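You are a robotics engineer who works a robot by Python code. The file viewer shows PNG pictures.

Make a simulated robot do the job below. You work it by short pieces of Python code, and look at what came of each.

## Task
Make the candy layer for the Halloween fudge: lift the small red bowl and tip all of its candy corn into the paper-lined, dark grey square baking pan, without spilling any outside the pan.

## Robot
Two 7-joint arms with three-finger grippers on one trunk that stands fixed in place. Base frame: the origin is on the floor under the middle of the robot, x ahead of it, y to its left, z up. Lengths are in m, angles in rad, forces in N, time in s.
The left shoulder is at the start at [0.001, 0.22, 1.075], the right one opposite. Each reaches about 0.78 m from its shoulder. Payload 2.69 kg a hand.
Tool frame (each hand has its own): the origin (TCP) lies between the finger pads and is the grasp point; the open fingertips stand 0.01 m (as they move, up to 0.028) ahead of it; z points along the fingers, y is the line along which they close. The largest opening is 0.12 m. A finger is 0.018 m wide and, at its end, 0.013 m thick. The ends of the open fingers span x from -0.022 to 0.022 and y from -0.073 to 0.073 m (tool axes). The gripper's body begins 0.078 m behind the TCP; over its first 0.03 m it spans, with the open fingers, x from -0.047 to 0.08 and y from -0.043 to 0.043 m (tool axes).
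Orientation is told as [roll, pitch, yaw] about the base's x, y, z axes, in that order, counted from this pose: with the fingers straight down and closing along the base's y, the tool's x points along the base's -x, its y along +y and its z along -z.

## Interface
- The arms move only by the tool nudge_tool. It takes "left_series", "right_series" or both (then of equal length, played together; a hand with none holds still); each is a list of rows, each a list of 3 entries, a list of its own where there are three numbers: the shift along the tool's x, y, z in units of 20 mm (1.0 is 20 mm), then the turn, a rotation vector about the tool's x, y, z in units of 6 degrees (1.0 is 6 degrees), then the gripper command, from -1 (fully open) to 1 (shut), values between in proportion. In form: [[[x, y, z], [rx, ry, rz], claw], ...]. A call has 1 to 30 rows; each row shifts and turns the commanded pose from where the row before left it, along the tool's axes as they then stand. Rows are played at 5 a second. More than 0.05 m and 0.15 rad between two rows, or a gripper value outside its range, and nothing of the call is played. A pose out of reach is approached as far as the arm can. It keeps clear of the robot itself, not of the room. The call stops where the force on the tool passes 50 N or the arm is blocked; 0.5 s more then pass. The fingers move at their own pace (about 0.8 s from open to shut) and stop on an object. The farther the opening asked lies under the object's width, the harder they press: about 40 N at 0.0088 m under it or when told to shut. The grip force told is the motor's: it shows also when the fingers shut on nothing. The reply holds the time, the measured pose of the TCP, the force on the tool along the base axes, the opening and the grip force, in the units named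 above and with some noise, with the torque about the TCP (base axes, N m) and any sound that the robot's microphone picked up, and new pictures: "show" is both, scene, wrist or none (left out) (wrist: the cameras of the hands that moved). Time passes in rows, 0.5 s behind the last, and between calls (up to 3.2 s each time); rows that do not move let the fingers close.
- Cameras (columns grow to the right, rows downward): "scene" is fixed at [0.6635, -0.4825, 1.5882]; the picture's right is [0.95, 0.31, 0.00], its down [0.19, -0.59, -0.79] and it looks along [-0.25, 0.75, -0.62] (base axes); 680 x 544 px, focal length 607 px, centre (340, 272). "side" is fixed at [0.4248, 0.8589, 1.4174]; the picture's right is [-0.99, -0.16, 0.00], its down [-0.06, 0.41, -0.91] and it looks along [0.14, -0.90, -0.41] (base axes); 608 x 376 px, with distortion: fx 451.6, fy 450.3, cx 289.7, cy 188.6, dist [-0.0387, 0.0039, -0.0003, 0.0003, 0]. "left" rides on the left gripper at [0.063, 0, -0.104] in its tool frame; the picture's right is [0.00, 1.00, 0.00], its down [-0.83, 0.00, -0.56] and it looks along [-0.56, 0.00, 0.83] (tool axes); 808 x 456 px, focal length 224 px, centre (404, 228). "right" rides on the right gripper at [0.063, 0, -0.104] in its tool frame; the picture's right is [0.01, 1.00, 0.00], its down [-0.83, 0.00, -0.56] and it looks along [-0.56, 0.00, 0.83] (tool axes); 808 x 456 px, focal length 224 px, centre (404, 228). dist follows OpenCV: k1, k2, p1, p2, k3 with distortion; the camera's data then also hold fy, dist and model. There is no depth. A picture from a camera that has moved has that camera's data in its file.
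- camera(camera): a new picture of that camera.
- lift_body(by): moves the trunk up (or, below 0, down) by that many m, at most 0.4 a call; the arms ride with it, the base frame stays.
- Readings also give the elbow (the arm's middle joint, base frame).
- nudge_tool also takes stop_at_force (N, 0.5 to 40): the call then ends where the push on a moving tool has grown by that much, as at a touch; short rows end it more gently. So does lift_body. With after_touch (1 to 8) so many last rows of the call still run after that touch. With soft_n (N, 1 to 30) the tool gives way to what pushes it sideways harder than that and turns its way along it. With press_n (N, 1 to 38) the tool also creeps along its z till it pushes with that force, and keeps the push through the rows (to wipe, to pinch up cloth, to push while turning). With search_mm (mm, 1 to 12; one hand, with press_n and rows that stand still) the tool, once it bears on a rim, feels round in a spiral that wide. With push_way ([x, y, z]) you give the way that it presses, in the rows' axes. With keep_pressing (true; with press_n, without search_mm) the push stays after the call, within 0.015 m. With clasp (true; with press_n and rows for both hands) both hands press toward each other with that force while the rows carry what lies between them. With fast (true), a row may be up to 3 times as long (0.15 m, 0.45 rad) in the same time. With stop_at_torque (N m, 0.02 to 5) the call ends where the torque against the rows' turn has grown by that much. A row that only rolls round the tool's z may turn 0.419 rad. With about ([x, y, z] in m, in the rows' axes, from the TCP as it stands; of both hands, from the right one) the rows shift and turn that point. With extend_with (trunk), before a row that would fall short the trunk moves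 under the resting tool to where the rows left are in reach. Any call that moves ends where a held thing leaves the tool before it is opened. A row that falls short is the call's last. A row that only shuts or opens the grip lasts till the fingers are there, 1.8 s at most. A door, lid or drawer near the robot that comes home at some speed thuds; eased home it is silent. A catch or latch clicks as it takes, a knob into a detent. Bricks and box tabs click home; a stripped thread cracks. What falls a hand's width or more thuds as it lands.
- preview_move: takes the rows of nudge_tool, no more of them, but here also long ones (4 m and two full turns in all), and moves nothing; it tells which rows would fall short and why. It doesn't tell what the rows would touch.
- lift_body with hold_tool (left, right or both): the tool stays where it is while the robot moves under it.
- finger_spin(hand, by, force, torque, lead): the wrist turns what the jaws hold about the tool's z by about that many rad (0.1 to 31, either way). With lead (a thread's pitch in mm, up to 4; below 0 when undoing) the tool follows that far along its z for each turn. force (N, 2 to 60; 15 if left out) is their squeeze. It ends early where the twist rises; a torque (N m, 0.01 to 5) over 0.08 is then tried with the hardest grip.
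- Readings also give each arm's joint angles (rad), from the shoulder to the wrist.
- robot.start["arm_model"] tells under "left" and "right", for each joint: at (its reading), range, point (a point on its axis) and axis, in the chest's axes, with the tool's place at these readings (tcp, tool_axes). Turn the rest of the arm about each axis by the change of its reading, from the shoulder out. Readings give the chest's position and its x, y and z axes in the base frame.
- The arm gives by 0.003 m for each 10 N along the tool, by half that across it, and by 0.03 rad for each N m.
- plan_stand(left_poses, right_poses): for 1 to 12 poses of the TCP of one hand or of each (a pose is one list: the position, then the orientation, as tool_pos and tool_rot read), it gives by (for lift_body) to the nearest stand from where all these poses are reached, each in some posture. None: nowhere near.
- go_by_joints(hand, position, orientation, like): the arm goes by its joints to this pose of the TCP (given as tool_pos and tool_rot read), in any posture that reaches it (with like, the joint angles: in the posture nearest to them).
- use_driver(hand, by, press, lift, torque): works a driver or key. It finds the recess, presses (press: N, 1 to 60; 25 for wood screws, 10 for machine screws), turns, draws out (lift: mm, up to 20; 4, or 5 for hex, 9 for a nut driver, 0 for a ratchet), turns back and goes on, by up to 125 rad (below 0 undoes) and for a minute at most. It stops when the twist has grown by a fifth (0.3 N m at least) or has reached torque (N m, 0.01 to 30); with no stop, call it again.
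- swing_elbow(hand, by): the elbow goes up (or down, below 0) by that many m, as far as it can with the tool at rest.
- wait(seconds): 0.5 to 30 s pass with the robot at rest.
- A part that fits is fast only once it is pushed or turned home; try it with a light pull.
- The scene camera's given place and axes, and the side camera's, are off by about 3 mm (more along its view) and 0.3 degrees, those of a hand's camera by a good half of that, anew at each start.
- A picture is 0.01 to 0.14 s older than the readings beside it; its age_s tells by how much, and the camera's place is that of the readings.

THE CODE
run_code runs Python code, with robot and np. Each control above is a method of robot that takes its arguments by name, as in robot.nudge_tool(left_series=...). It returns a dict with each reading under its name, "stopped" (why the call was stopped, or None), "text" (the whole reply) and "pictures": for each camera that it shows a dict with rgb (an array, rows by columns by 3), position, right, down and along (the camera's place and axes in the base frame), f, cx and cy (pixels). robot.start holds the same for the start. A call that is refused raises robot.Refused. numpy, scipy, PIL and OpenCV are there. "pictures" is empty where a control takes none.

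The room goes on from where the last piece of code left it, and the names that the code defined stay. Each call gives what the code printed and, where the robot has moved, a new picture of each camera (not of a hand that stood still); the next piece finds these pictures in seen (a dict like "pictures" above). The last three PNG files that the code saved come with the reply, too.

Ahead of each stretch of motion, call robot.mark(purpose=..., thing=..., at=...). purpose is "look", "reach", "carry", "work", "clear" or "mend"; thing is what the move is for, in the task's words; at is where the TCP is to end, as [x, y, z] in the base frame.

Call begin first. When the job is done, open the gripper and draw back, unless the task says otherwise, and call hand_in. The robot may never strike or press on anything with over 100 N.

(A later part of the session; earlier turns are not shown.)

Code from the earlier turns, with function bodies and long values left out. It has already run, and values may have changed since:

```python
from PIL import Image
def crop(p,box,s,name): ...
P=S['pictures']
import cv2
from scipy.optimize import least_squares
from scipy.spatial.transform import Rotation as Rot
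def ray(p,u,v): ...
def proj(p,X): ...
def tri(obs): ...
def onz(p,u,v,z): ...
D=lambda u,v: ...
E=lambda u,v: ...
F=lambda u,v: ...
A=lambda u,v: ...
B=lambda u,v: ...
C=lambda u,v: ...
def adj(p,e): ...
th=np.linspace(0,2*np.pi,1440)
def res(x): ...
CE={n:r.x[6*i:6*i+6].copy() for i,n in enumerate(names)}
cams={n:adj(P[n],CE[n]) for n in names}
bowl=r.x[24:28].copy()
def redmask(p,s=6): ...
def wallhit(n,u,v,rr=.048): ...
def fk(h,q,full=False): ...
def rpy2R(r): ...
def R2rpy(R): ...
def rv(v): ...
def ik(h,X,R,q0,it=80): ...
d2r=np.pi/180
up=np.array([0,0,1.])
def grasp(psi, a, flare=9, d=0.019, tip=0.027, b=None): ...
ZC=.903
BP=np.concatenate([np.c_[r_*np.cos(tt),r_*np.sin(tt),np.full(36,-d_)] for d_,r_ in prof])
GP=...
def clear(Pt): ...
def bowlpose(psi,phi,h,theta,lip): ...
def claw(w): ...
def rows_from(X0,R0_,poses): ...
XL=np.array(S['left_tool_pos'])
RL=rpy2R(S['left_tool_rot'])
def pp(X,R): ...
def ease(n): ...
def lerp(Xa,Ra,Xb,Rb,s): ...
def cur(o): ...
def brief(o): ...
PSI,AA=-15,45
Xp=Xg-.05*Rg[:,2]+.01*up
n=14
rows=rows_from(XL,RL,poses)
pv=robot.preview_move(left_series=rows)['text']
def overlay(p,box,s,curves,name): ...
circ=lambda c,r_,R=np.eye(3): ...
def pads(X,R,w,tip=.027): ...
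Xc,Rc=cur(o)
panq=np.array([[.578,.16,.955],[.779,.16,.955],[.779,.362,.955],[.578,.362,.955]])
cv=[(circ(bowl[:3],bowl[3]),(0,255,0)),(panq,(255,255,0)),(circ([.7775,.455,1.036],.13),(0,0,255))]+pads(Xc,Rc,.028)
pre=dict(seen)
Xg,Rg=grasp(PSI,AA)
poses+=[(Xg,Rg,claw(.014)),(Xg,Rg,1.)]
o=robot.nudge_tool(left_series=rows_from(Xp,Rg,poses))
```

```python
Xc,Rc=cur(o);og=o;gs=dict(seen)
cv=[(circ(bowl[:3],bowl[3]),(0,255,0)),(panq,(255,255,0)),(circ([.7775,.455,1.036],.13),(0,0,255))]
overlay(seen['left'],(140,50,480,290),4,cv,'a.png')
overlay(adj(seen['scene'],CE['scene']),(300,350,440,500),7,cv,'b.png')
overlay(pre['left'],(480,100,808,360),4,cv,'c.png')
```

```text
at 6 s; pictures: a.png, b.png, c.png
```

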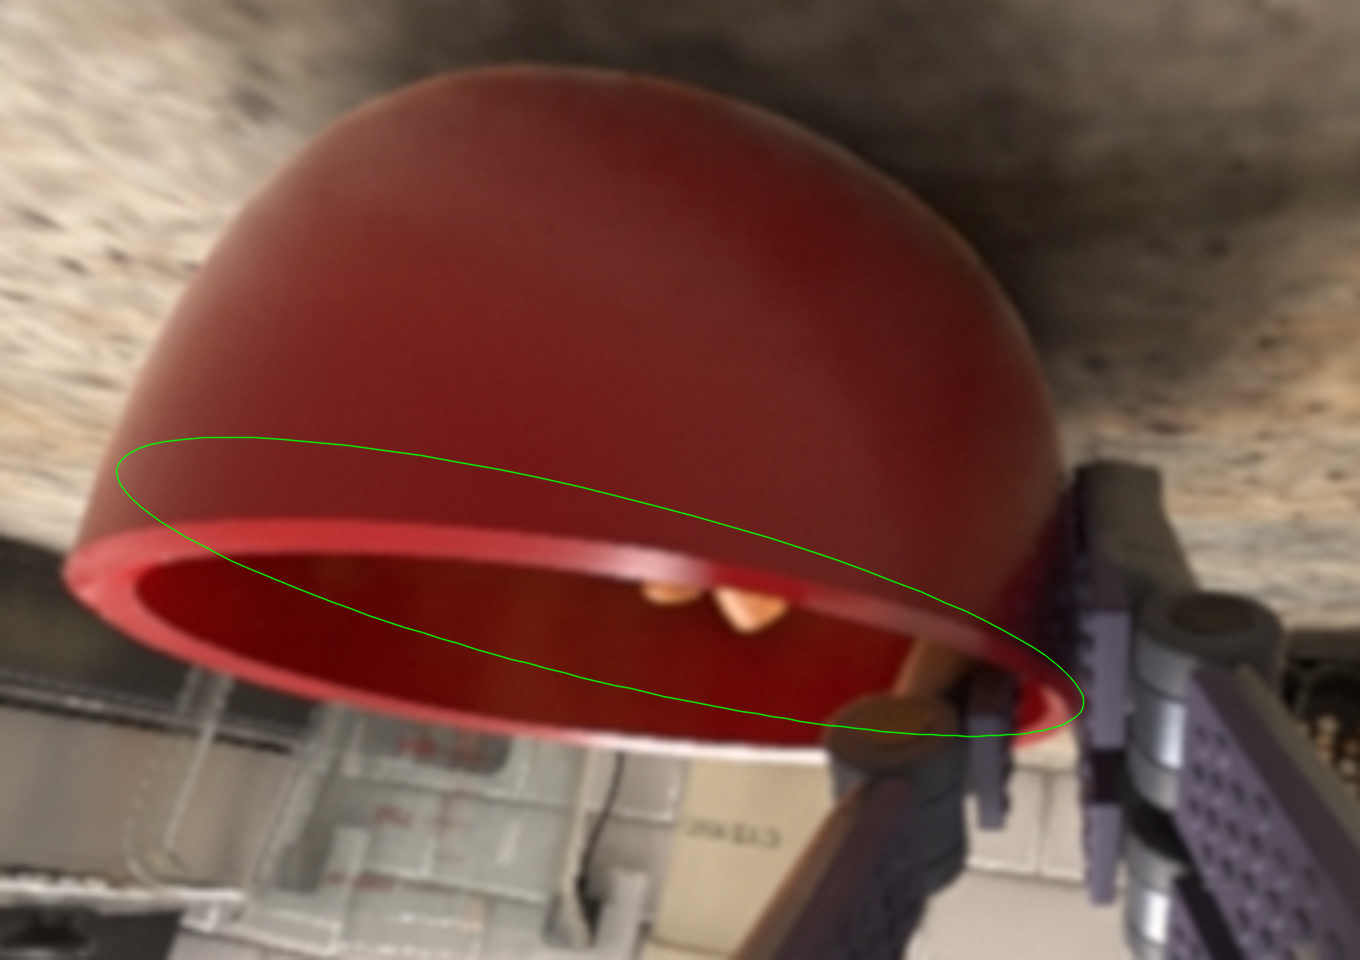

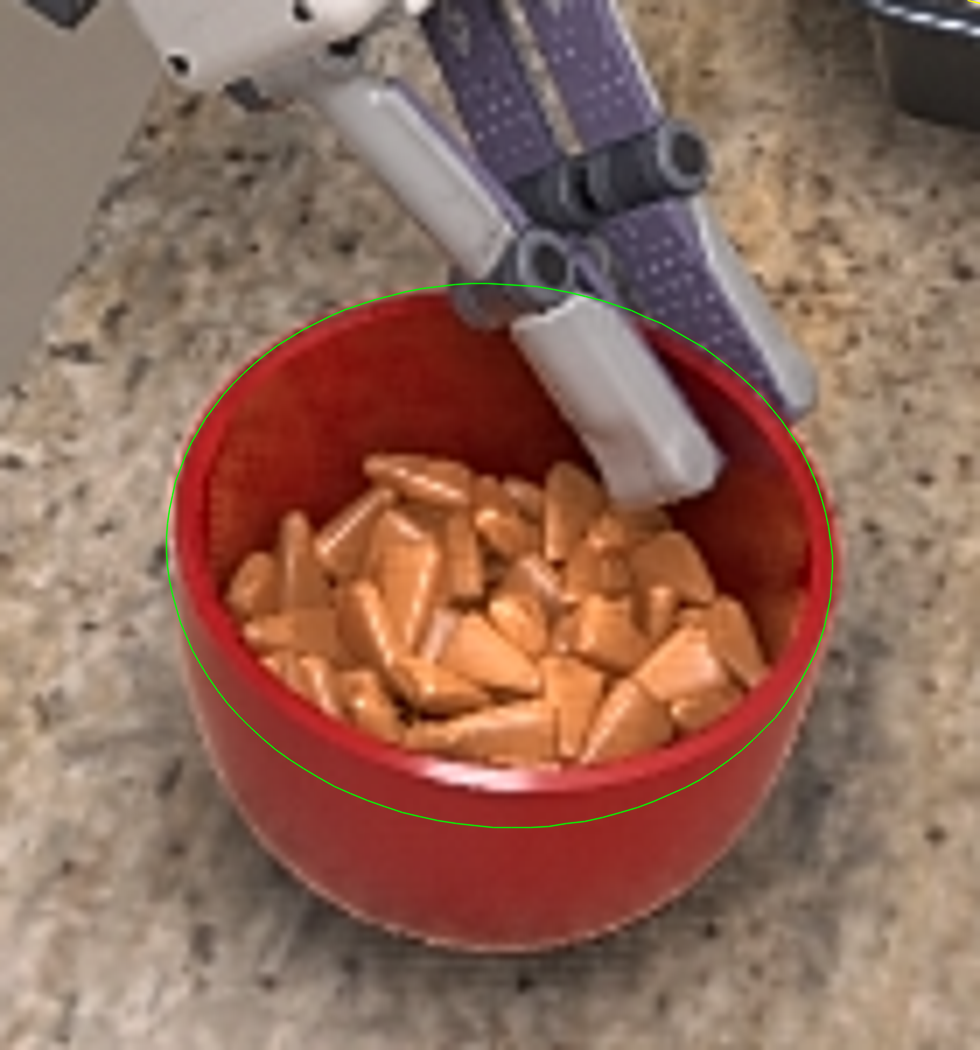

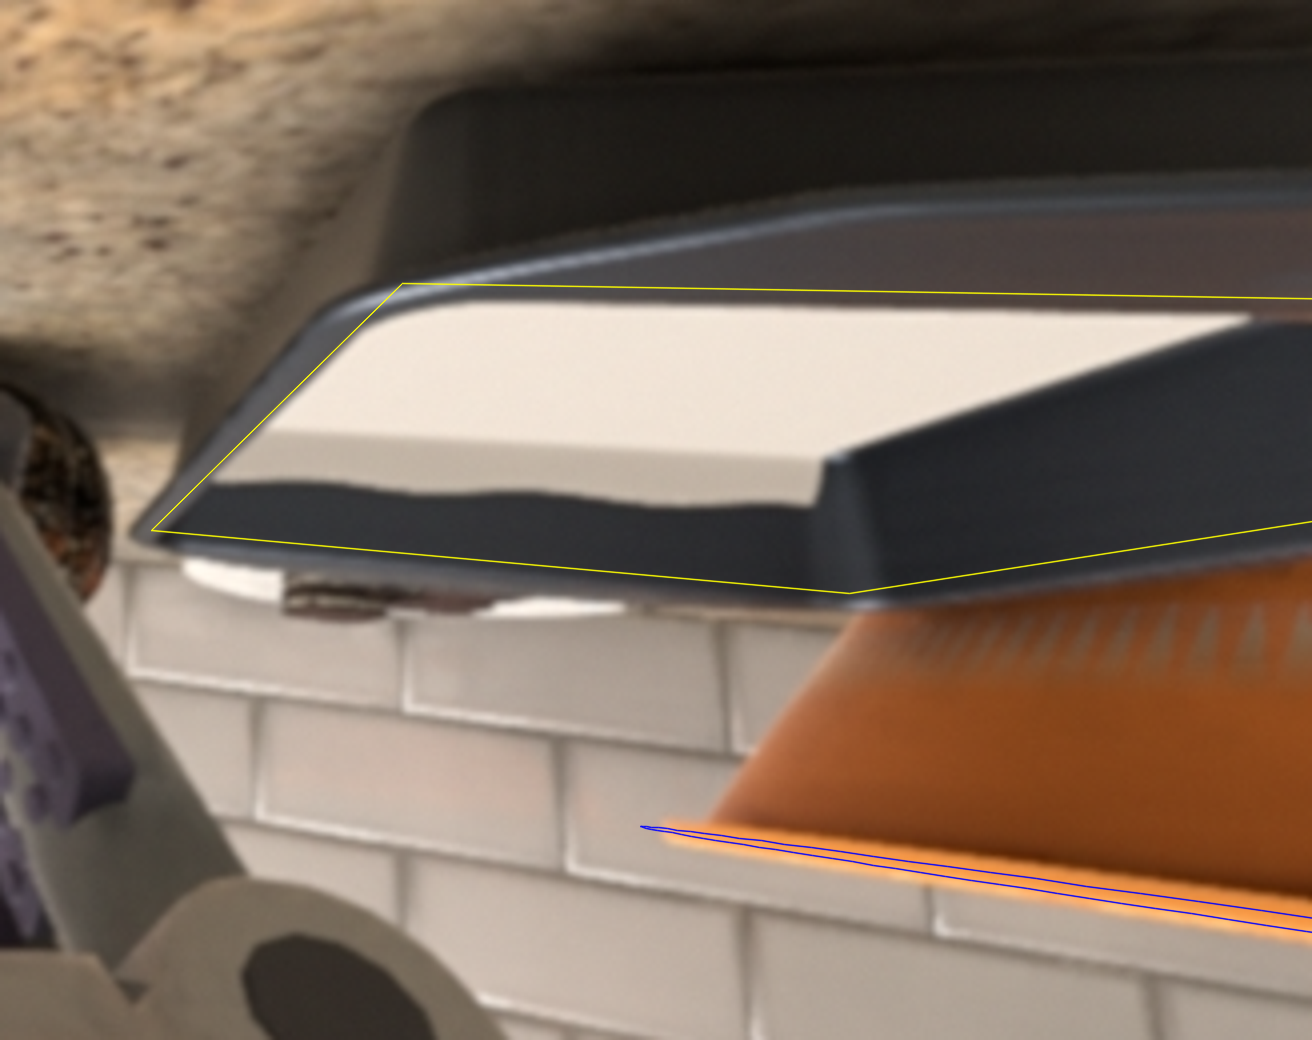

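```python
from scipy.interpolate import PchipInterpolator
def handcam(p):
    q=dict(p);q['cx']=p['cx']-2;q['cy']=p['cy']+2.5;return q
def fitrim(obs,c0,R0b):
    def f(x):
        Rb=R0b@rv([x[3],x[4],0]);Cc=x[:3]+np.c_[bowl[3]*np.cos(th),bowl[3]*np.sin(th),0*th]@Rb.T;out=[]
        for p,uv in obs:
            pr=proj(p,Cc)
            for w in uv:
                i=np.argmin(np.linalg.norm(pr[:-1]-w,axis=1));t_=pr[i+1]-pr[i];t_/=np.linalg.norm(t_);d=w-pr[i];out.append(t_[0]*d[1]-t_[1]*d[0])
        return out
    r=least_squares(f,np.r_[c0,0,0],x_scale=[.001]*3+[.02]*2);return r.x[:3],R0b@rv([r.x[3],r.x[4],0]),r
ho=np.array([(62,572),(120,540),(200,524),(350,518),(500,530),(650,552),(800,580),(930,617),(120,630),(250,682),(400,718),(600,748),(780,760),(1040,745)])/4+[140,50]
so=np.array([(175,520),(210,405),(300,330),(400,292),(815,470),(840,570),(800,690),(700,765),(550,797),(400,775),(280,715),(200,620)])/7+[300,350]
cb,Rb0,r=fitrim([(handcam(gs['left']),ho),(adj(gs['scene'],CE['scene']),so)],bowl[:3],np.eye(3));print(cb,np.degrees(r.x[3:]),np.round(r.fun,1))
# tool pose in the bowl's frame
Tt=Rb0.T@(Xc-cb);TR=Rb0.T@Rc
def clear(Pt):
    o={}
    o['counter']=np.hypot(np.maximum(.43-Pt[:,0],0),np.maximum(Pt[:,2]-ZC,0)).min()
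    dx=np.abs(Pt[:,0]-.678);dy=np.abs(Pt[:,1]-.261)
    ins=np.minimum(.099-dx,.099-dy);out=np.maximum(np.hypot(np.maximum(dx-.135,0),np.maximum(dy-.107,0)),(dx+dy-.21)*.707)
    o['pan']=np.hypot(np.where(ins>0,ins,out),np.maximum(Pt[:,2]-.957,0)).min()
    rr=np.hypot(Pt[:,0]-.7775,Pt[:,1]-.455)
    o['col']=min(np.hypot(np.maximum(rr-r_,0),Pt[:,2]-z_).min() for r_,z_ in zip(np.linspace(.131,.075,15),np.linspace(1.038,.903,15)))
    o['pump']=np.hypot(np.maximum(np.hypot(Pt[:,0]-.772,Pt[:,1]-.075)-.078,0),np.maximum(Pt[:,2]-1.03,0)).min()
    return {k:round(float(v),3) for k,v in o.items()}
def toolpose(k):
    c,Rb=bowlpose(PSI,k[1],k[2],k[0],k[3:6]);return c+Rb@Tt,Rb@TR,c,Rb
lip0=bowl[:3]+[0,-bowl[3],0]
# time, theta, phi, heading, lip
keys=np.array([[0,-5,15,-90,*(lip0+[0,0,.009])],
[.9,0,15,-90,.555,-.06,1.035],
[1.7,4,15,-91,.592,.05,1.056],
[2.5,16,16,-93,.632,.165,1.036],
[3.3,34,17,-95,.650,.212,.998],
[4.3,55,18,-96,.658,.230,.972],
[5.7,75,19,-98,.660,.245,.960],
[7.5,95,22,-101,.662,.265,.958],
[9.1,115,27,-106,.664,.282,.962],
[10.3,132,33,-112,.665,.29,.972]])
sp=PchipInterpolator(keys[:,0],keys[:,1:])
q=np.array(og['left_joint angles']);ps_=[]
for t in np.arange(.4,10.31,.4):
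    k=sp(t);X,R,c,Rb=toolpose(k);ps_.append((X,R,1))
    q,e=ik('left',X,R,q);ps=fk('left',q,True)[2]
    print(round(t,1),round(k[0]),np.round(X,3),np.round(q,2),round(e,3),'wr',np.round(ps[5],2),round(np.linalg.norm(ps[5]-ps[1]),3),list(clear(BP@Rb.T+c).values()),list(clear(GP@R.T+X).values()))
print(robot.preview_move(left_series=rows_from(Xg,Rg,ps_))['text'])
```

```text
[ 0.54909465 -0.01684603  0.97612587] [-6.69265416  0.78115316] [ 1.7 -0.7 -0.1  0.6  0.2 -0.2  0.5  0.7  0.2  0.4  0.1 -0.4 -0.9  2.3
 -1.4 -0.5  0.   1.   0.8  0.8  1.4  1.2  0.7  0.2 -0.  -1. ]
0.4 -3 [0.556 0.047 1.003] [ 2.25  0.39  1.07  1.58 -1.71 -0.78  1.12] 0.0 wr [0.41 0.1  1.16] 0.434 [0.036, 0.114, 0.331, 0.101] [0.103, 0.11, 0.293, 0.15]
0.8 -1 [0.56  0.055 1.03 ] [ 2.25  0.4   1.15  1.53 -1.65 -0.88  1.  ] 0.0 wr [0.41 0.1  1.19] 0.443 [0.062, 0.111, 0.32, 0.095] [0.132, 0.124, 0.292, 0.16]
1.2 1 [0.572 0.086 1.049] [ 2.25  0.45  1.19  1.47 -1.6  -0.93  0.84] 0.0 wr [0.43 0.13 1.21] 0.454 [0.079, 0.088, 0.288, 0.077] [0.153, 0.125, 0.27, 0.167]
1.6 3 [0.595 0.152 1.062] [ 2.23  0.55  1.2   1.35 -1.51 -0.95  0.57] 0.0 wr [0.45 0.19 1.22] 0.472 [0.089, 0.045, 0.219, 0.052] [0.167, 0.131, 0.214, 0.172]
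2.0 7 [0.618 0.214 1.067] [ 2.21  0.58  1.19  1.19 -1.43 -0.98  0.29] 0.0 wr [0.47 0.24 1.23] 0.496 [0.088, 0.036, 0.154, 0.049] [0.173, 0.13, 0.164, 0.171]
2.4 14 [0.641 0.269 1.068] [ 2.19  0.55  1.15  0.96 -1.35 -1.   -0.  ] 0.0 wr [0.5  0.28 1.23] 0.523 [0.08, 0.037, 0.093, 0.062] [0.176, 0.126, 0.122, 0.174]
2.8 22 [0.656 0.296 1.067] [ 2.17  0.49  1.09  0.82 -1.34 -1.   -0.17] 0.0 wr [0.51 0.29 1.23] 0.536 [0.069, 0.039, 0.059, 0.076] [0.177, 0.125, 0.106, 0.172]
3.2 32 [0.665 0.308 1.064] [ 2.18  0.43  0.99  0.77 -1.37 -0.98 -0.23] 0.0 wr [0.52 0.28 1.22] 0.54 [0.057, 0.039, 0.04, 0.088] [0.172, 0.118, 0.102, 0.161]
3.6 41 [0.67  0.307 1.065] [ 2.2   0.37  0.89  0.78 -1.43 -0.95 -0.22] 0.0 wr [0.52 0.26 1.22] 0.539 [0.052, 0.041, 0.032, 0.093] [0.169, 0.115, 0.107, 0.148]
4.0 49 [0.673 0.301 1.067] [ 2.22  0.3   0.79  0.82 -1.49 -0.94 -0.18] 0.0 wr [0.52 0.23 1.21] 0.537 [0.049, 0.043, 0.029, 0.096] [0.167, 0.113, 0.116, 0.135]
4.4 57 [0.675 0.294 1.069] [ 2.24  0.25  0.7   0.85 -1.55 -0.93 -0.14] 0.0 wr [0.52 0.21 1.2 ] 0.534 [0.05, 0.044, 0.026, 0.098] [0.166, 0.112, 0.124, 0.124]
4.8 63 [0.675 0.288 1.071] [ 2.25  0.2   0.63  0.88 -1.6  -0.93 -0.09] 0.0 wr [0.52 0.19 1.19] 0.531 [0.05, 0.045, 0.026, 0.101] [0.165, 0.111, 0.13, 0.117]
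5.2 69 [0.675 0.281 1.072] [ 2.26  0.15  0.58  0.92 -1.65 -0.93 -0.06] 0.0 wr [0.52 0.17 1.18] 0.527 [0.052, 0.044, 0.025, 0.102] [0.163, 0.109, 0.136, 0.11]
5.6 74 [0.675 0.275 1.073] [ 2.26  0.11  0.53  0.94 -1.7  -0.94 -0.02] 0.0 wr [0.51 0.16 1.17] 0.525 [0.053, 0.044, 0.025, 0.103] [0.162, 0.109, 0.141, 0.105]
6.0 79 [0.674 0.27  1.074] [ 2.27  0.08  0.49  0.96 -1.75 -0.95 -0.  ] 0.0 wr [0.51 0.15 1.16] 0.523 [0.056, 0.044, 0.025, 0.104] [0.156, 0.104, 0.146, 0.102]
6.4 83 [0.674 0.265 1.075] [ 2.26  0.05  0.47  0.98 -1.8  -0.97  0.01] 0.0 wr [0.51 0.14 1.15] 0.521 [0.056, 0.044, 0.025, 0.104] [0.15, 0.098, 0.151, 0.1]
6.8 87 [0.674 0.261 1.075] [ 2.26  0.03  0.44  1.   -1.84 -0.98  0.02] 0.0 wr [0.51 0.13 1.14] 0.519 [0.056, 0.044, 0.025, 0.105] [0.144, 0.092, 0.153, 0.099]
7.2 92 [0.674 0.256 1.075] [ 2.25  0.    0.41  1.02 -1.89 -1.    0.03] 0.0 wr [0.51 0.12 1.13] 0.517 [0.055, 0.044, 0.025, 0.104] [0.137, 0.085, 0.155, 0.098]
7.6 96 [0.673 0.251 1.074] [ 2.25 -0.02  0.39  1.04 -1.94 -1.02  0.04] 0.0 wr [0.5  0.12 1.12] 0.515 [0.055, 0.044, 0.026, 0.103] [0.13, 0.078, 0.157, 0.092]
8.0 101 [0.672 0.246 1.073] [ 2.24 -0.05  0.36  1.06 -1.99 -1.04  0.05] 0.0 wr [0.5  0.11 1.11] 0.512 [0.056, 0.044, 0.027, 0.101] [0.123, 0.071, 0.159, 0.088]
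8.4 106 [0.671 0.24  1.071] [ 2.23 -0.07  0.33  1.08 -2.04 -1.06  0.05] 0.0 wr [0.5  0.11 1.09] 0.51 [0.057, 0.045, 0.028, 0.099] [0.116, 0.063, 0.162, 0.085]
8.8 111 [0.67  0.235 1.069] [ 2.22 -0.1   0.3   1.1  -2.09 -1.09  0.06] 0.0 wr [0.49 0.1  1.08] 0.507 [0.058, 0.046, 0.029, 0.096] [0.108, 0.055, 0.165, 0.08]
9.2 116 [0.668 0.228 1.066] [ 2.2  -0.12  0.27  1.13 -2.15 -1.12  0.07] 0.0 wr [0.49 0.1  1.06] 0.504 [0.06, 0.046, 0.031, 0.093] [0.098, 0.045, 0.168, 0.073]
9.6 122 [0.665 0.222 1.062] [ 2.19 -0.15  0.24  1.15 -2.2  -1.16  0.07] 0.0 wr [0.49 0.09 1.05] 0.501 [0.062, 0.046, 0.033, 0.09] [0.084, 0.035, 0.173, 0.067]
10.0 128 [0.662 0.215 1.059] [ 2.17 -0.18  0.2   1.18 -2.26 -1.2   0.07] 0.0 wr [0.48 0.09 1.03] 0.497 [0.066, 0.047, 0.034, 0.087] [0.071, 0.025, 0.177, 0.065]
every row is in reach
at 6 s; pictures: scene, side
```

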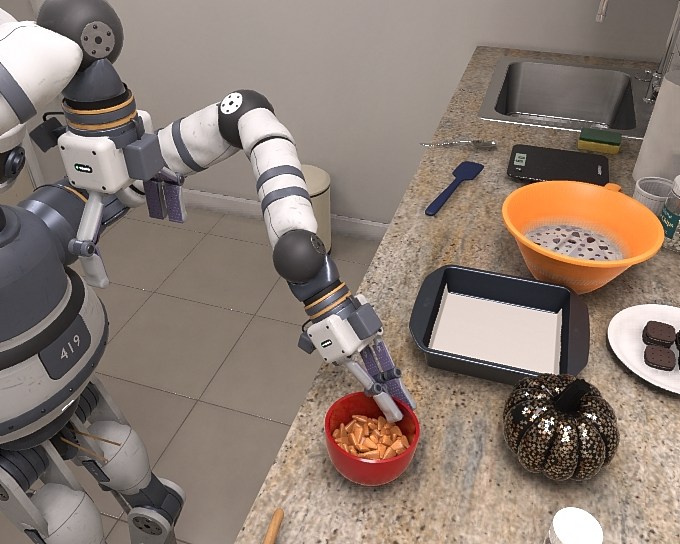

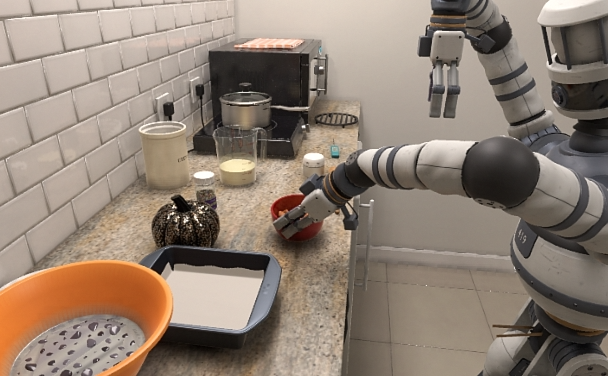

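```python
def trap(n,a=.25,b=.25):
    t=(np.arange(n)+.5)/n;v=np.minimum(1,np.minimum(t/a if a else 1,(1-t)/b if b else 1))*np.ones(n);return np.cumsum(v)/v.sum()
def chk(rows):
    print('max step',max(np.linalg.norm(r_[0]) for r_ in rows)*.02,max(np.linalg.norm(r_[1]) for r_ in rows)*6*d2r,len(rows))
    pv=robot.preview_move(left_series=rows)['text'];print(pv);return 'every row' in pv
X0_,R0_,_,_=toolpose(sp(0));dX=Xg-X0_;dR=Rot.from_matrix(Rg@R0_.T).as_rotvec();print(dX,dR)
poses=[]
for t in trap(18)*3.3:
    X,R,_,_=toolpose(sp(t));w=max(0,1-t/.9);poses.append((X+w*dX,rv(dR*w)@R,1))
rows=rows_from(Xg,Rg,poses)
if chk(rows):
    robot.mark(purpose='carry',thing='small red bowl',at=[float(v) for v in poses[-1][0]])
    o=robot.nudge_tool(left_series=rows);brief(o);Xk,Rk=poses[-1][:2];print(Xk,R2rpy(Rk))
```

```text
[ 0.00096397 -0.00179516  0.00127596] [-0.03573934  0.01209983  0.00089196]
max step 0.04359241021173431 0.09663141936613152 18
every row is in reach
None {'t': 10.3, 'left_tool_pos': [0.6669, 0.3081, 1.0629], 'left_tool_rot': [0.609, -0.494, -0.748], 'left_wrist_force': [-0.1, 0.0, -3.9], 'left_wrist_torque': [0.09, -0.08, 0.01], 'left_grip_width': 0.0076, 'left_finger_force': 39.6, 'left_joint angles': [2.168, 0.419, 1.0, 0.775, -1.41, -0.976, -0.234], 'left_elbow': [0.2506, 0.3164, 1.1884], "left joints allow a turn about the tool's z of": [2.793, -3.316], 'chest position': [-0.0191, 0.0001, 1.0779]} []
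[0.66694906 0.30831166 1.06381443] [ 0.60929333 -0.48835469 -0.7485183 ]
at 10 s; pictures: scene, left, side
```

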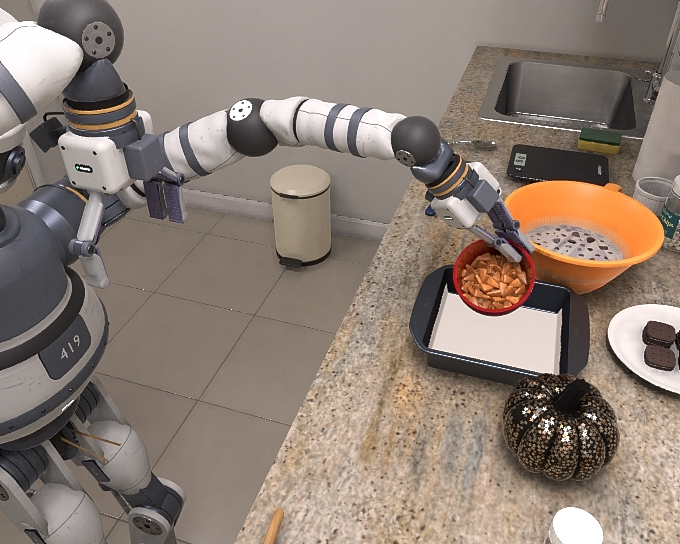

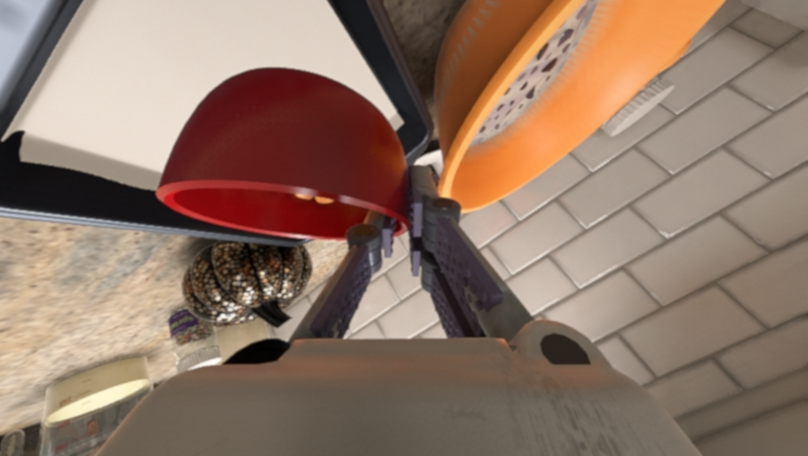

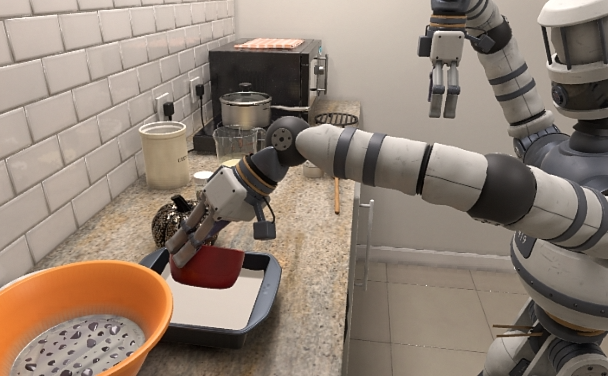

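```python
FP=np.array([[x,y,z] for x in(-.024,0,.024) for y in(.004,.02) for z in(.028,0,-.025)])
poses=[(*toolpose(sp(t))[:2],1) for t in 3.3+trap(30,.08,.1)*(9.45-3.3)]
print(min(clear(FP@R.T+X)['col'] for X,R,_ in poses),sp(9.45))
rows=rows_from(Xk,Rk,poses)
if chk(rows) and min(clear(FP@R.T+X)['col'] for X,R,_ in poses)>.012:
    robot.mark(purpose='work',thing='candy corn from the small red bowl into the baking pan',at=[float(v) for v in poses[-1][0]])
    o=robot.nudge_tool(left_series=rows);brief(o);Xk,Rk=poses[-1][:2];print(Xk,R2rpy(Rk))
```

```text
0.018 [ 119.75816015   28.49677493 -107.49677493    0.66433219    0.28470848
    0.96396569]
max step 0.004280031773676451 0.0877878199644256 30
every row is in reach
None {'t': 17.2, 'left_tool_pos': [0.6658, 0.2244, 1.064], 'left_tool_rot': [1.632, 0.671, -0.904], 'left_wrist_force': [0.4, 0.4, -1.5], 'left_wrist_torque': [-0.1, -0.01, -0.01], 'left_grip_width': 0.0076, 'left_finger_force': 40.3, 'left_joint angles': [2.173, -0.065, 0.387, 1.14, -2.279, -1.215, 0.002], 'left_elbow': [0.2738, 0.1881, 1.1818], "left joints allow a turn about the tool's z of": [3.142, -3.316], 'chest position': [-0.0184, 0.0, 1.0785]} []
[0.66620623 0.2243444  1.06350504] [ 1.63713005  0.67316764 -0.90452654]
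at 17 s; pictures: scene, left, side
```

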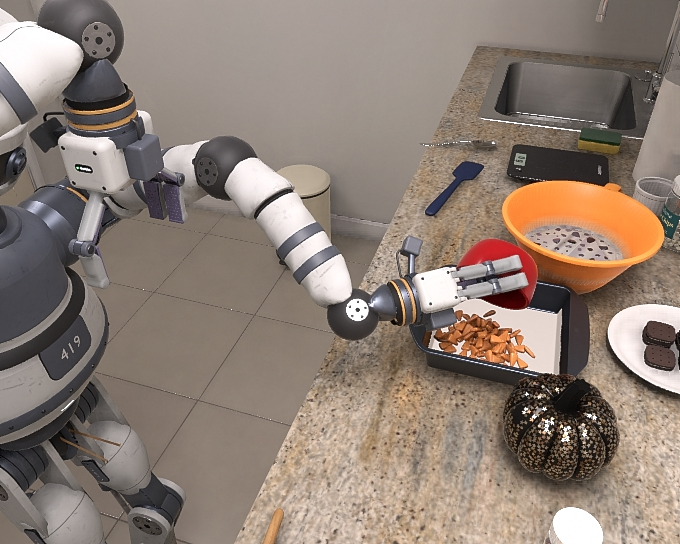

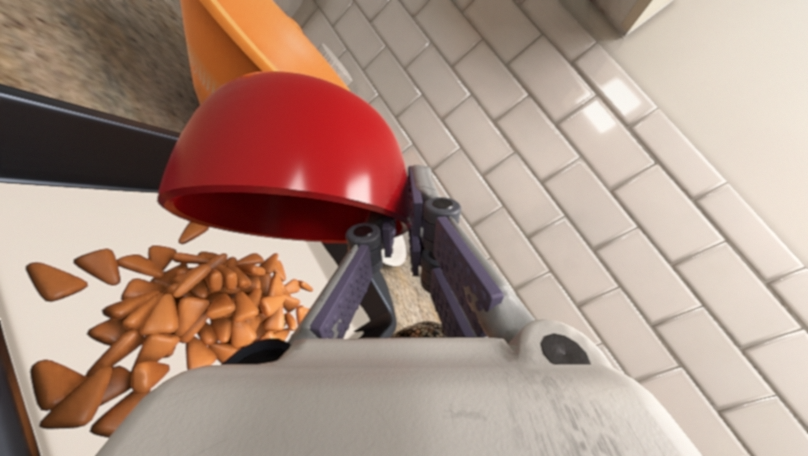

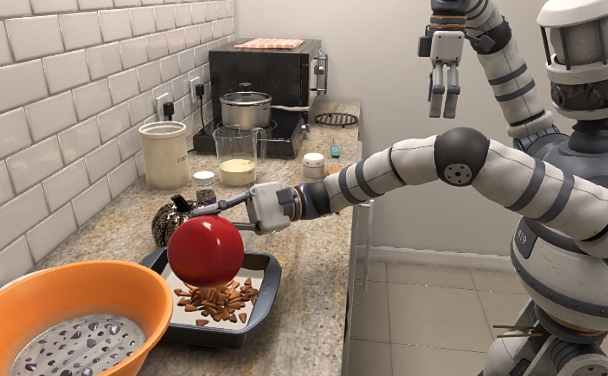

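```python
k0=sp(9.45)
back=np.array([k0,[95,22,-101,.658,.258,.970],[65,19,-97,.650,.226,.985],[36,17,-95,.642,.200,1.010]])
sb=PchipInterpolator((k0[0]-back[:,0])/(k0[0]-36),back)
poses=[];cl=[]
for s in trap(15,.2,.2):
    X,R,c,Rb=toolpose(sb(s));poses.append((X,R,1));cl.append(list(clear(np.r_[BP@Rb.T+c,GP@R.T+X,FP@R.T+X]).values()))
print(np.min(cl,0))
rows=rows_from(Xk,Rk,poses)
if chk(rows) and np.min(cl)>.015:
    robot.mark(purpose='carry',thing='small red bowl',at=[float(v) for v in poses[-1][0]])
    o=robot.nudge_tool(left_series=rows,show='scene');brief(o);Xk,Rk=poses[-1][:2];print(Xk,R2rpy(Rk))
    crop(o['pictures']['scene'],(390,210,610,410),5,'a.png')
```

```text
[0.061 0.041 0.032 0.07 ]
max step 0.00879815573192027 0.12762694976162137 15
every row is in reach
None {'t': 20.8, 'left_tool_pos': [0.6576, 0.2946, 1.0775], 'left_tool_rot': [0.644, -0.469, -0.763], 'left_wrist_force': [-0.2, -0.7, -1.7], 'left_wrist_torque': [0.02, -0.03, -0.01], 'left_grip_width': 0.0076, 'left_finger_force': 39.5, 'left_joint angles': [2.234, 0.403, 0.951, 0.853, -1.431, -0.997, -0.164], 'left_elbow': [0.2455, 0.3128, 1.1988], "left joints allow a turn about the tool's z of": [2.793, -3.142], 'chest position': [-0.0187, 0.0, 1.0788]} []
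[0.6587437  0.29396439 1.07917432] [ 0.64014036 -0.4667217  -0.76269714]
at 21 s; pictures: scene, left, side, a.png
```

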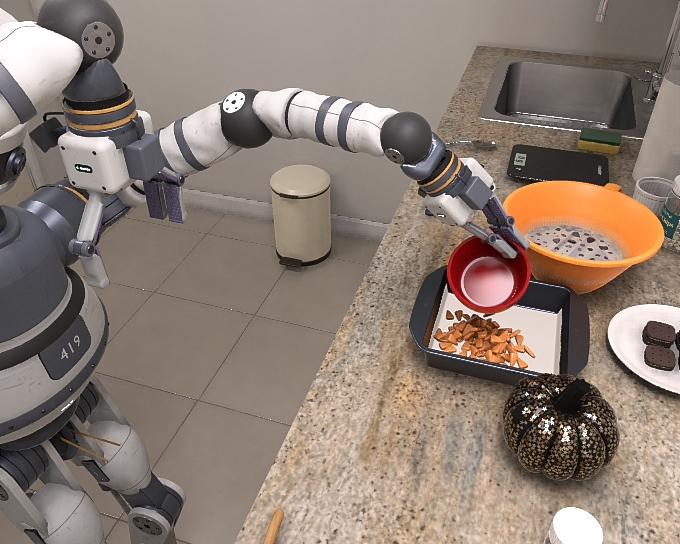

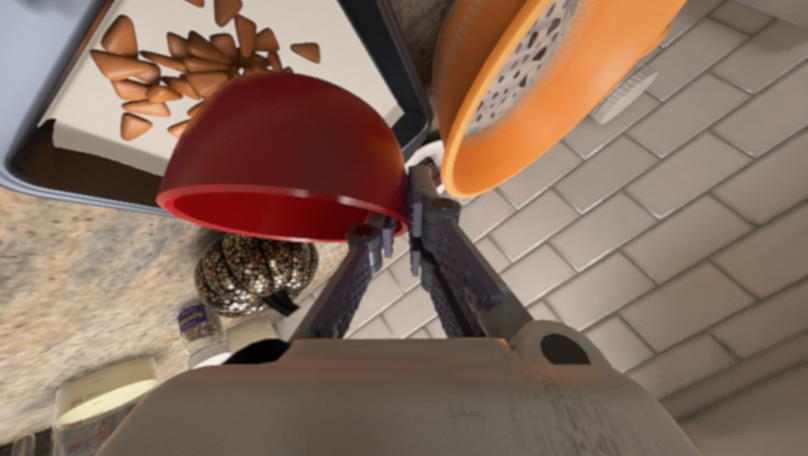

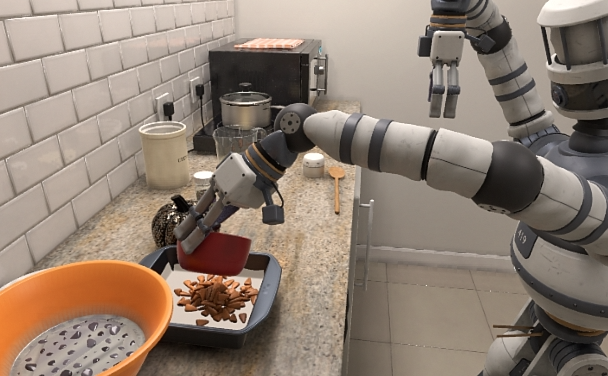

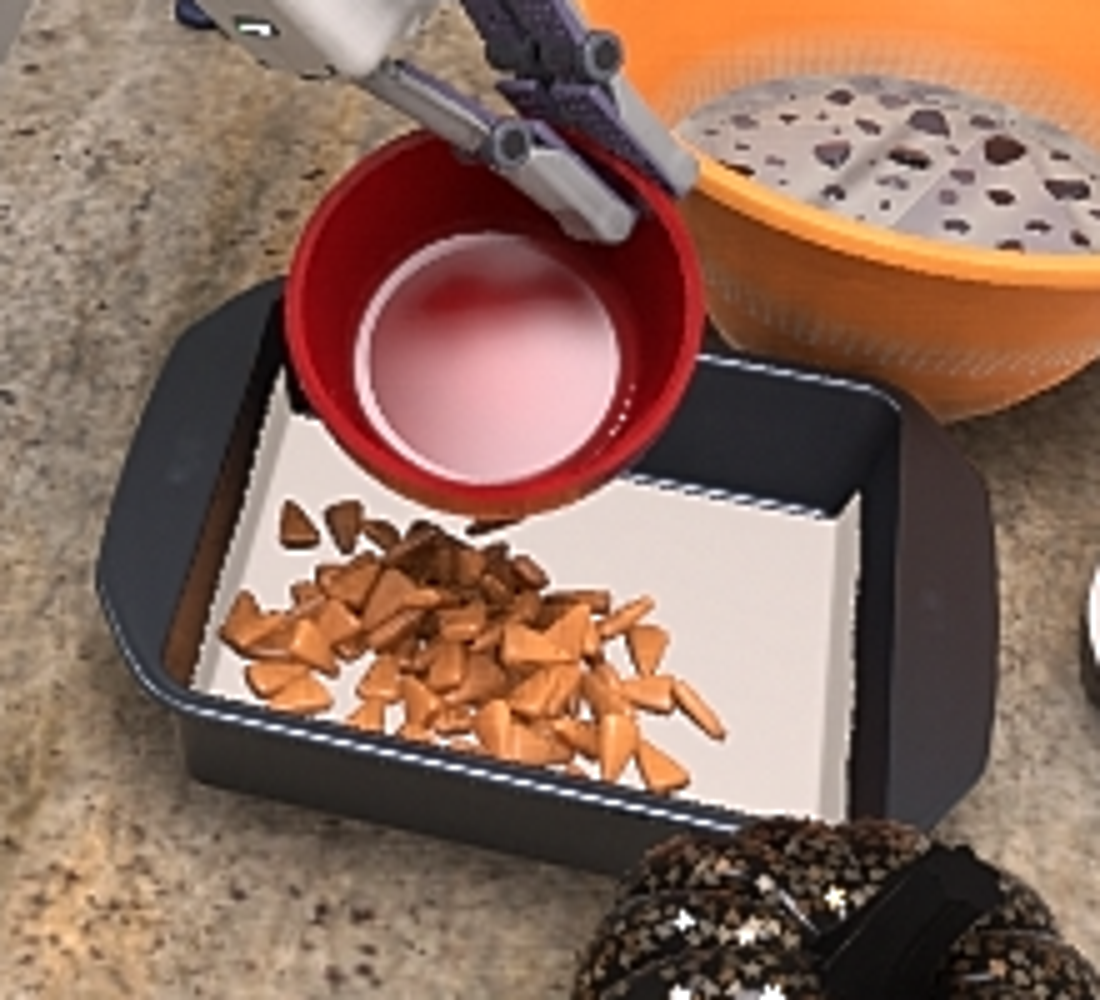

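```python
Xc,Rc=cur(o);Rb=Rc@TR.T;c=Xc-Rb@Tt
cv=[(circ(c,bowl[3],Rb),(0,255,0))]
overlay(handcam(seen['left']),(140,50,480,290),4,cv,'a.png')
overlay(adj(seen['scene'],CE['scene']),(430,215,550,335),8,cv,'b.png')
overlay(adj(seen['side'],CE['side']),(160,210,270,290),8,cv,'c.png')
```

```text
at 21 s; pictures: a.png, b.png, c.png
```

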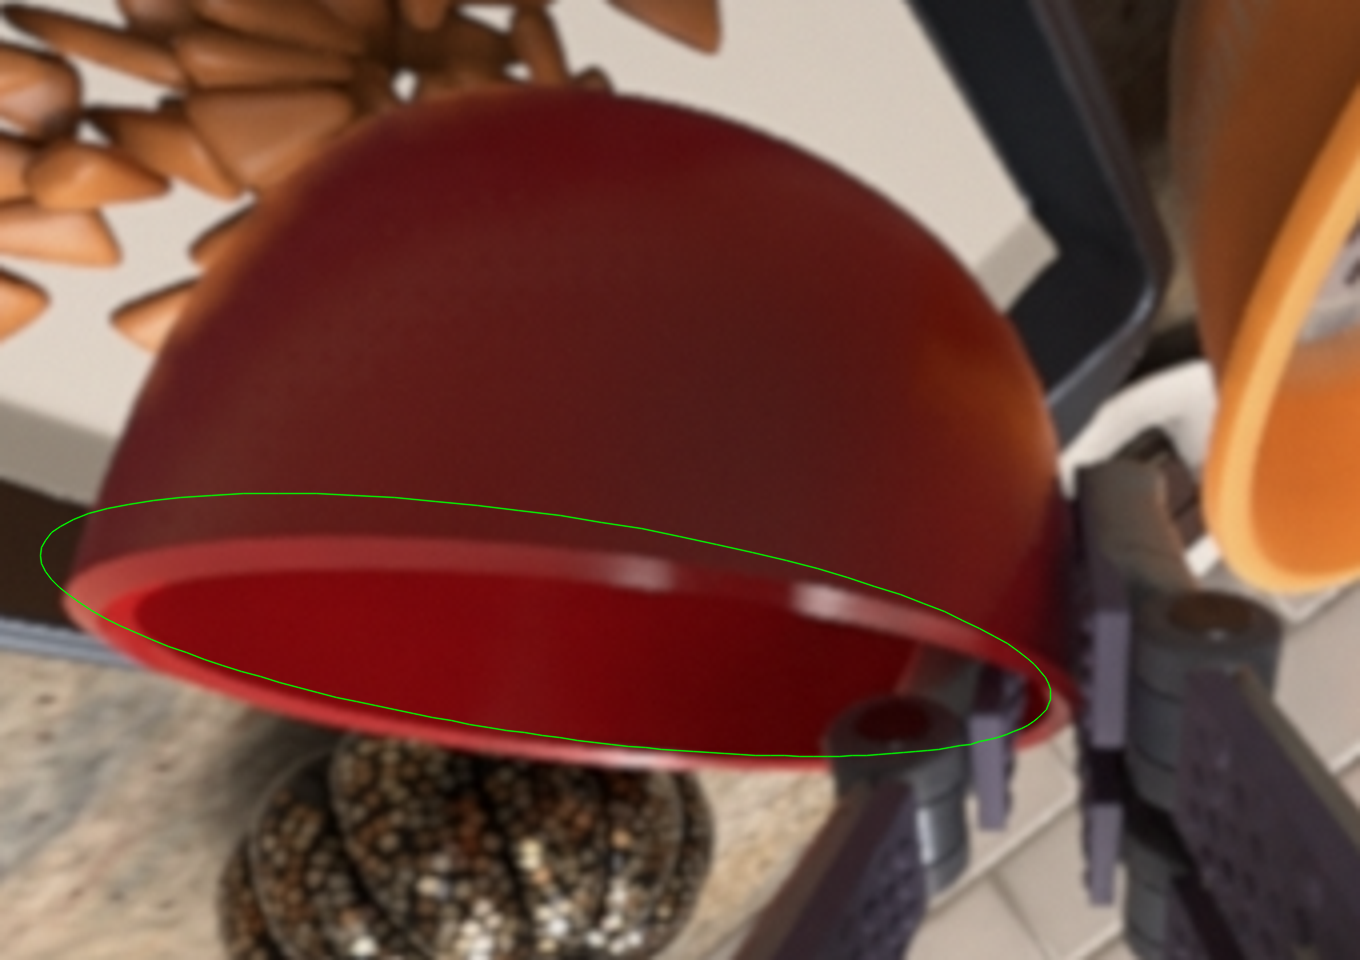

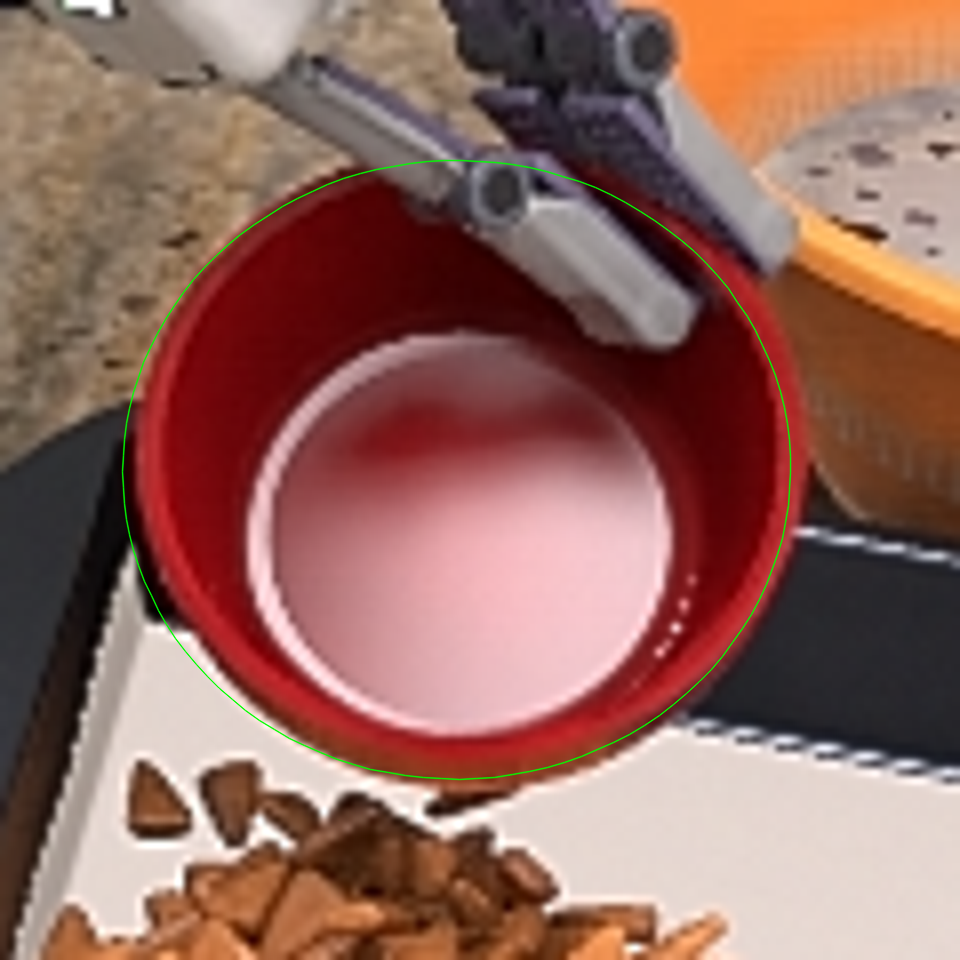

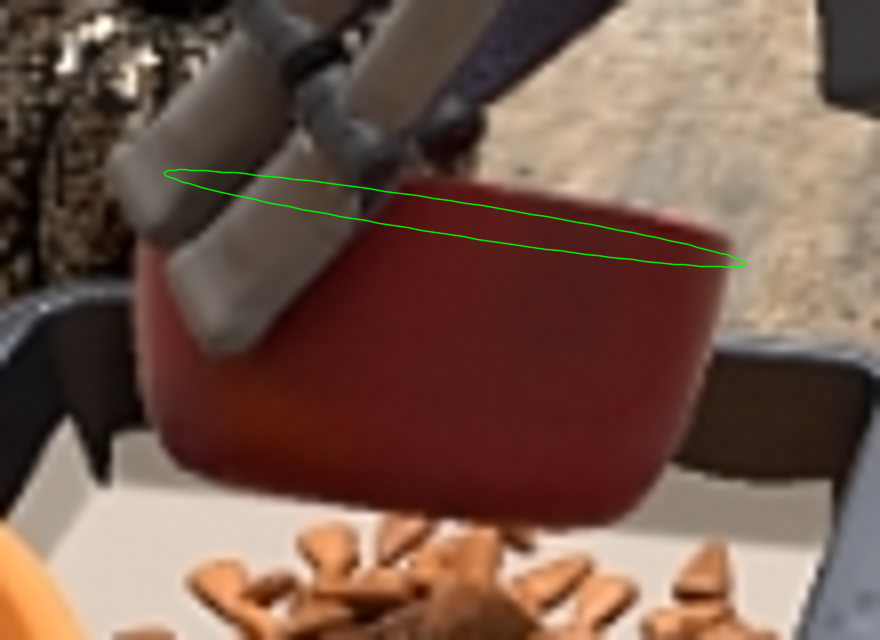

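```python
ho=np.array([(62,598),(120,562),(200,545),(350,536),(500,542),(650,557),(800,582),(930,616),(120,657),(250,707),(400,742),(600,768),(780,773),(1040,745)])/4+[140,50]
so=np.array([(137,460),(165,345),(240,240),(330,180),(770,330),(808,470),(770,615),(680,712),(570,757),(470,765),(350,745),(240,680),(165,575)])/8+[430,215]
cb2,Rb2,r=fitrim([(handcam(seen['left']),ho),(adj(seen['scene'],CE['scene']),so)],c,Rb);print(cb2-c,np.degrees(r.x[3:]),np.round(r.fun,1))
Tt2=Rb2.T@(Xk-cb2);TR2=Rb2.T@Rk;print(Tt,Tt2,np.degrees(Rot.from_matrix(TR2@TR.T).as_rotvec()))
assert np.linalg.norm(Tt2-Tt)<.005 and np.linalg.norm(r.x[3:])<.07
Tt,TR=Tt2,TR2
la=(PSI-90+15)*d2r
home=np.array([[0,*back[-1]],[.8,18,16,-93,.627,.150,1.040],[1.6,5,15,-91,.590,.045,1.054],[2.4,0,15,-90,.555,-.06,1.030],[3.2,0,15,-90,*(lip0+[0,0,.007])]])
sh=PchipInterpolator(home[:,0],home[:,1:])
X0_,R0_,_,_=toolpose(sh(0));dX=Xk-X0_;dR=Rot.from_matrix(Rk@R0_.T).as_rotvec()
poses=[];cl=[]
for t in trap(17)*3.2:
    X,R,c,Rb=toolpose(sh(t));w=max(0,1-t/.9);poses.append((X+w*dX,rv(dR*w)@R,1));cl.append(list(clear(np.r_[BP@Rb.T+c,GP@R.T+X,FP@R.T+X]).values()))
print(np.min(cl,0))
rows=rows_from(Xk,Rk,poses)
if chk(rows) and np.min(cl,0)[1:].min()>.02:
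    robot.mark(purpose='carry',thing='small red bowl',at=[float(v) for v in poses[-1][0]-.008*up])
    o=robot.nudge_tool(left_series=rows);brief(o);Xk,Rk=poses[-1][:2];print(Xk,R2rpy(Rk))
    if o['stopped'] is None:
        o=robot.nudge_tool(left_series=rows_from(Xk,Rk,[(Xk-up*.0015*i,Rk,1) for i in range(1,10)]),stop_at_force=2.0);brief(o)
```

```text
[ 0.00202921 -0.00104504  0.00357995] [-1.8824628  -0.07872883] [ 1.3 -0.3 -0.2 -0.2 -0.2  0.1  0.5  0.7 -0.4 -0.1  0.2  0.1 -0.7  1.6
 -0.3 -0.7 -0.3  0.2 -0.4  0.3  1.1  1.2  0.4 -0.3 -0.3 -0.4 -0.7]
[6.45135459e-03 5.85401998e-02 8.47294230e-05] [0.00555583 0.05768004 0.00023913] [ 1.80530712  0.21322412 -0.19684077]
[0.009 0.033 0.042 0.048]
max step 0.044020029850898174 0.08390288340559192 17
every row is in reach
None {'t': 24.6, 'left_tool_pos': [0.5537, 0.0421, 0.9781], 'left_tool_rot': [-0.01, -0.754, -0.258], 'left_wrist_force': [0.5, 0.6, -1.6], 'left_wrist_torque': [0.1, -0.02, 0.0], 'left_grip_width': 0.0076, 'left_finger_force': 39.7, 'left_joint angles': [2.283, 0.297, 0.946, 1.581, -1.707, -0.731, 1.168], 'left_elbow': [0.2464, 0.2829, 1.2204], "left joints allow a turn about the tool's z of": [4.189, -1.92], 'chest position': [-0.0189, -0.0001, 1.0789]} []
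[0.55414375 0.04283504 0.97723913] [-0.00778303 -0.75336037 -0.25914603]
stopped in row 6 (left hand): the force on the tool changed by as much as was asked; the commanded pose now lies on the row's line, as far along as the tool got {'t': 26.4, 'left_tool_pos': [0.5533, 0.0435, 0.9727], 'left_tool_rot': [-0.009, -0.757, -0.257], 'left_wrist_force': [0.3, 0.3, -1.5], 'left_wrist_torque': [0.12, -0.04, 0.01], 'left_grip_width': 0.0076, 'left_finger_force': 39.8, 'left_joint angles': [2.278, 0.297, 0.934, 1.588, -1.73, -0.719, 1.19], 'left_elbow': [0.2491, 0.284, 1.2198], "left joints allow a turn about the tool's z of": [4.189, -1.92], 'chest position': [-0.0182, 0.0008, 1.0781]} ["stopped in row 6 (left hand): the force on the tool changed by as much as was asked; the commanded pose now lies on the row's line, as far along as the tool got"]
at 26 s; pictures: scene, left, side
```

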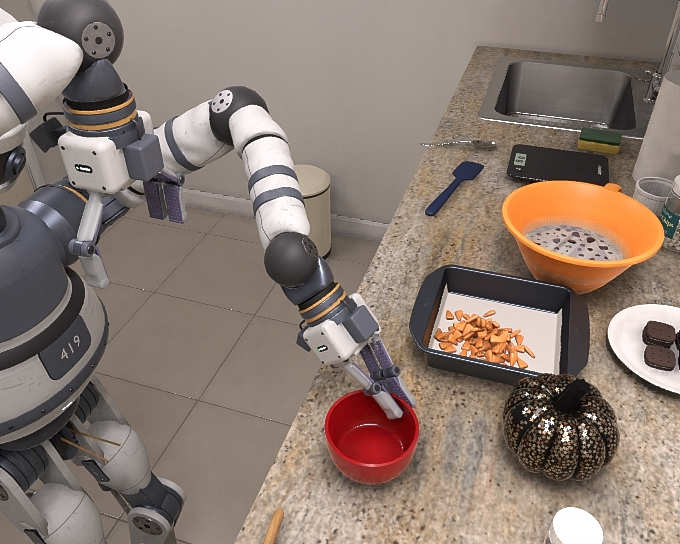

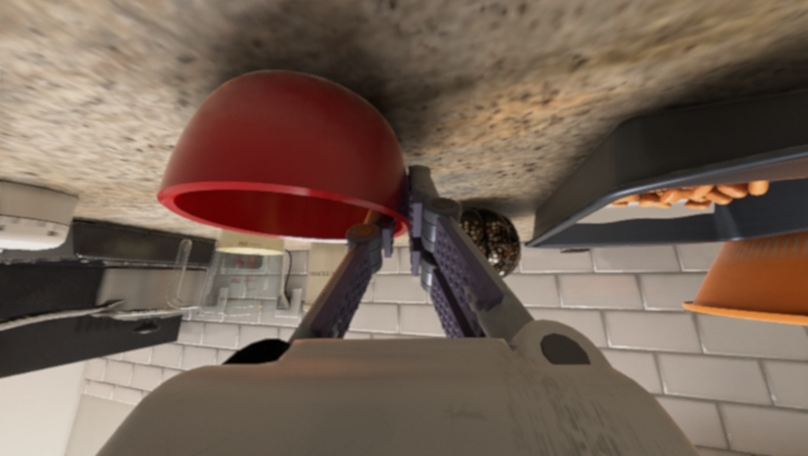

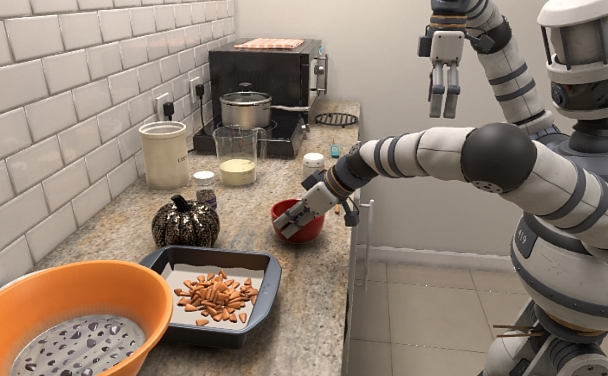

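```python
def ext(p,cam):
    m=redmask(p).astype(np.uint8);c=(proj(cam,np.r_[bowl[:2],bowl[2]-.01])[0]*6)
    cs,_=cv2.findContours(m,cv2.RETR_EXTERNAL,cv2.CHAIN_APPROX_NONE)
    k=max([k for k in cs if np.linalg.norm(k.mean((0,1))-c)<250],key=cv2.contourArea)[:,0]/6
    return k.min(0),k.max(0)
for n in('scene','side'):print(n,ext(P[n],cams[n]),ext(seen[n],cams[n]),'px per mm up',proj(cams[n],bowl[:3]+[0,0,.001])-proj(cams[n],bowl[:3]))
```

```text
scene (array([322.66666667, 391.16666667]), array([418.83333333, 486.16666667])) (array([324.33333333, 389.66666667]), array([419.33333333, 484.16666667])) px per mm up [[ 0.02583789 -0.50567293]]
side (array([271.33333333, 198.5       ]), array([325.16666667, 243.33333333])) (array([274.66666667, 215.16666667]), array([323.83333333, 243.5       ])) px per mm up [[ 0.00235158 -0.40680847]]
at 26 s; pictures: none, as the robot has not moved
```

```python
Xk=cur(o)[0]
robot.mark(purpose='carry',thing='small red bowl',at=[float(v) for v in Xk-.003*up])
o=robot.nudge_tool(left_series=rows_from(Xk,Rk,[(Xk-up*d_,Rk,1) for d_ in(.0018,.003)]));brief(o);Xk=Xk-.003*up
```

```text
None {'t': 26.9, 'left_tool_pos': [0.5541, 0.0416, 0.9718], 'left_tool_rot': [-0.017, -0.758, -0.252], 'left_wrist_force': [-0.2, 0.7, 0.7], 'left_wrist_torque': [-0.06, -0.04, 0.01], 'left_grip_width': 0.0076, 'left_finger_force': 40.2, 'left_joint angles': [2.276, 0.298, 0.932, 1.593, -1.737, -0.712, 1.203], 'left_elbow': [0.2491, 0.284, 1.2198], "left joints allow a turn about the tool's z of": [4.189, -1.92], 'chest position': [-0.0184, 0.0009, 1.0782]} []
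at 27 s; pictures: scene, side
```

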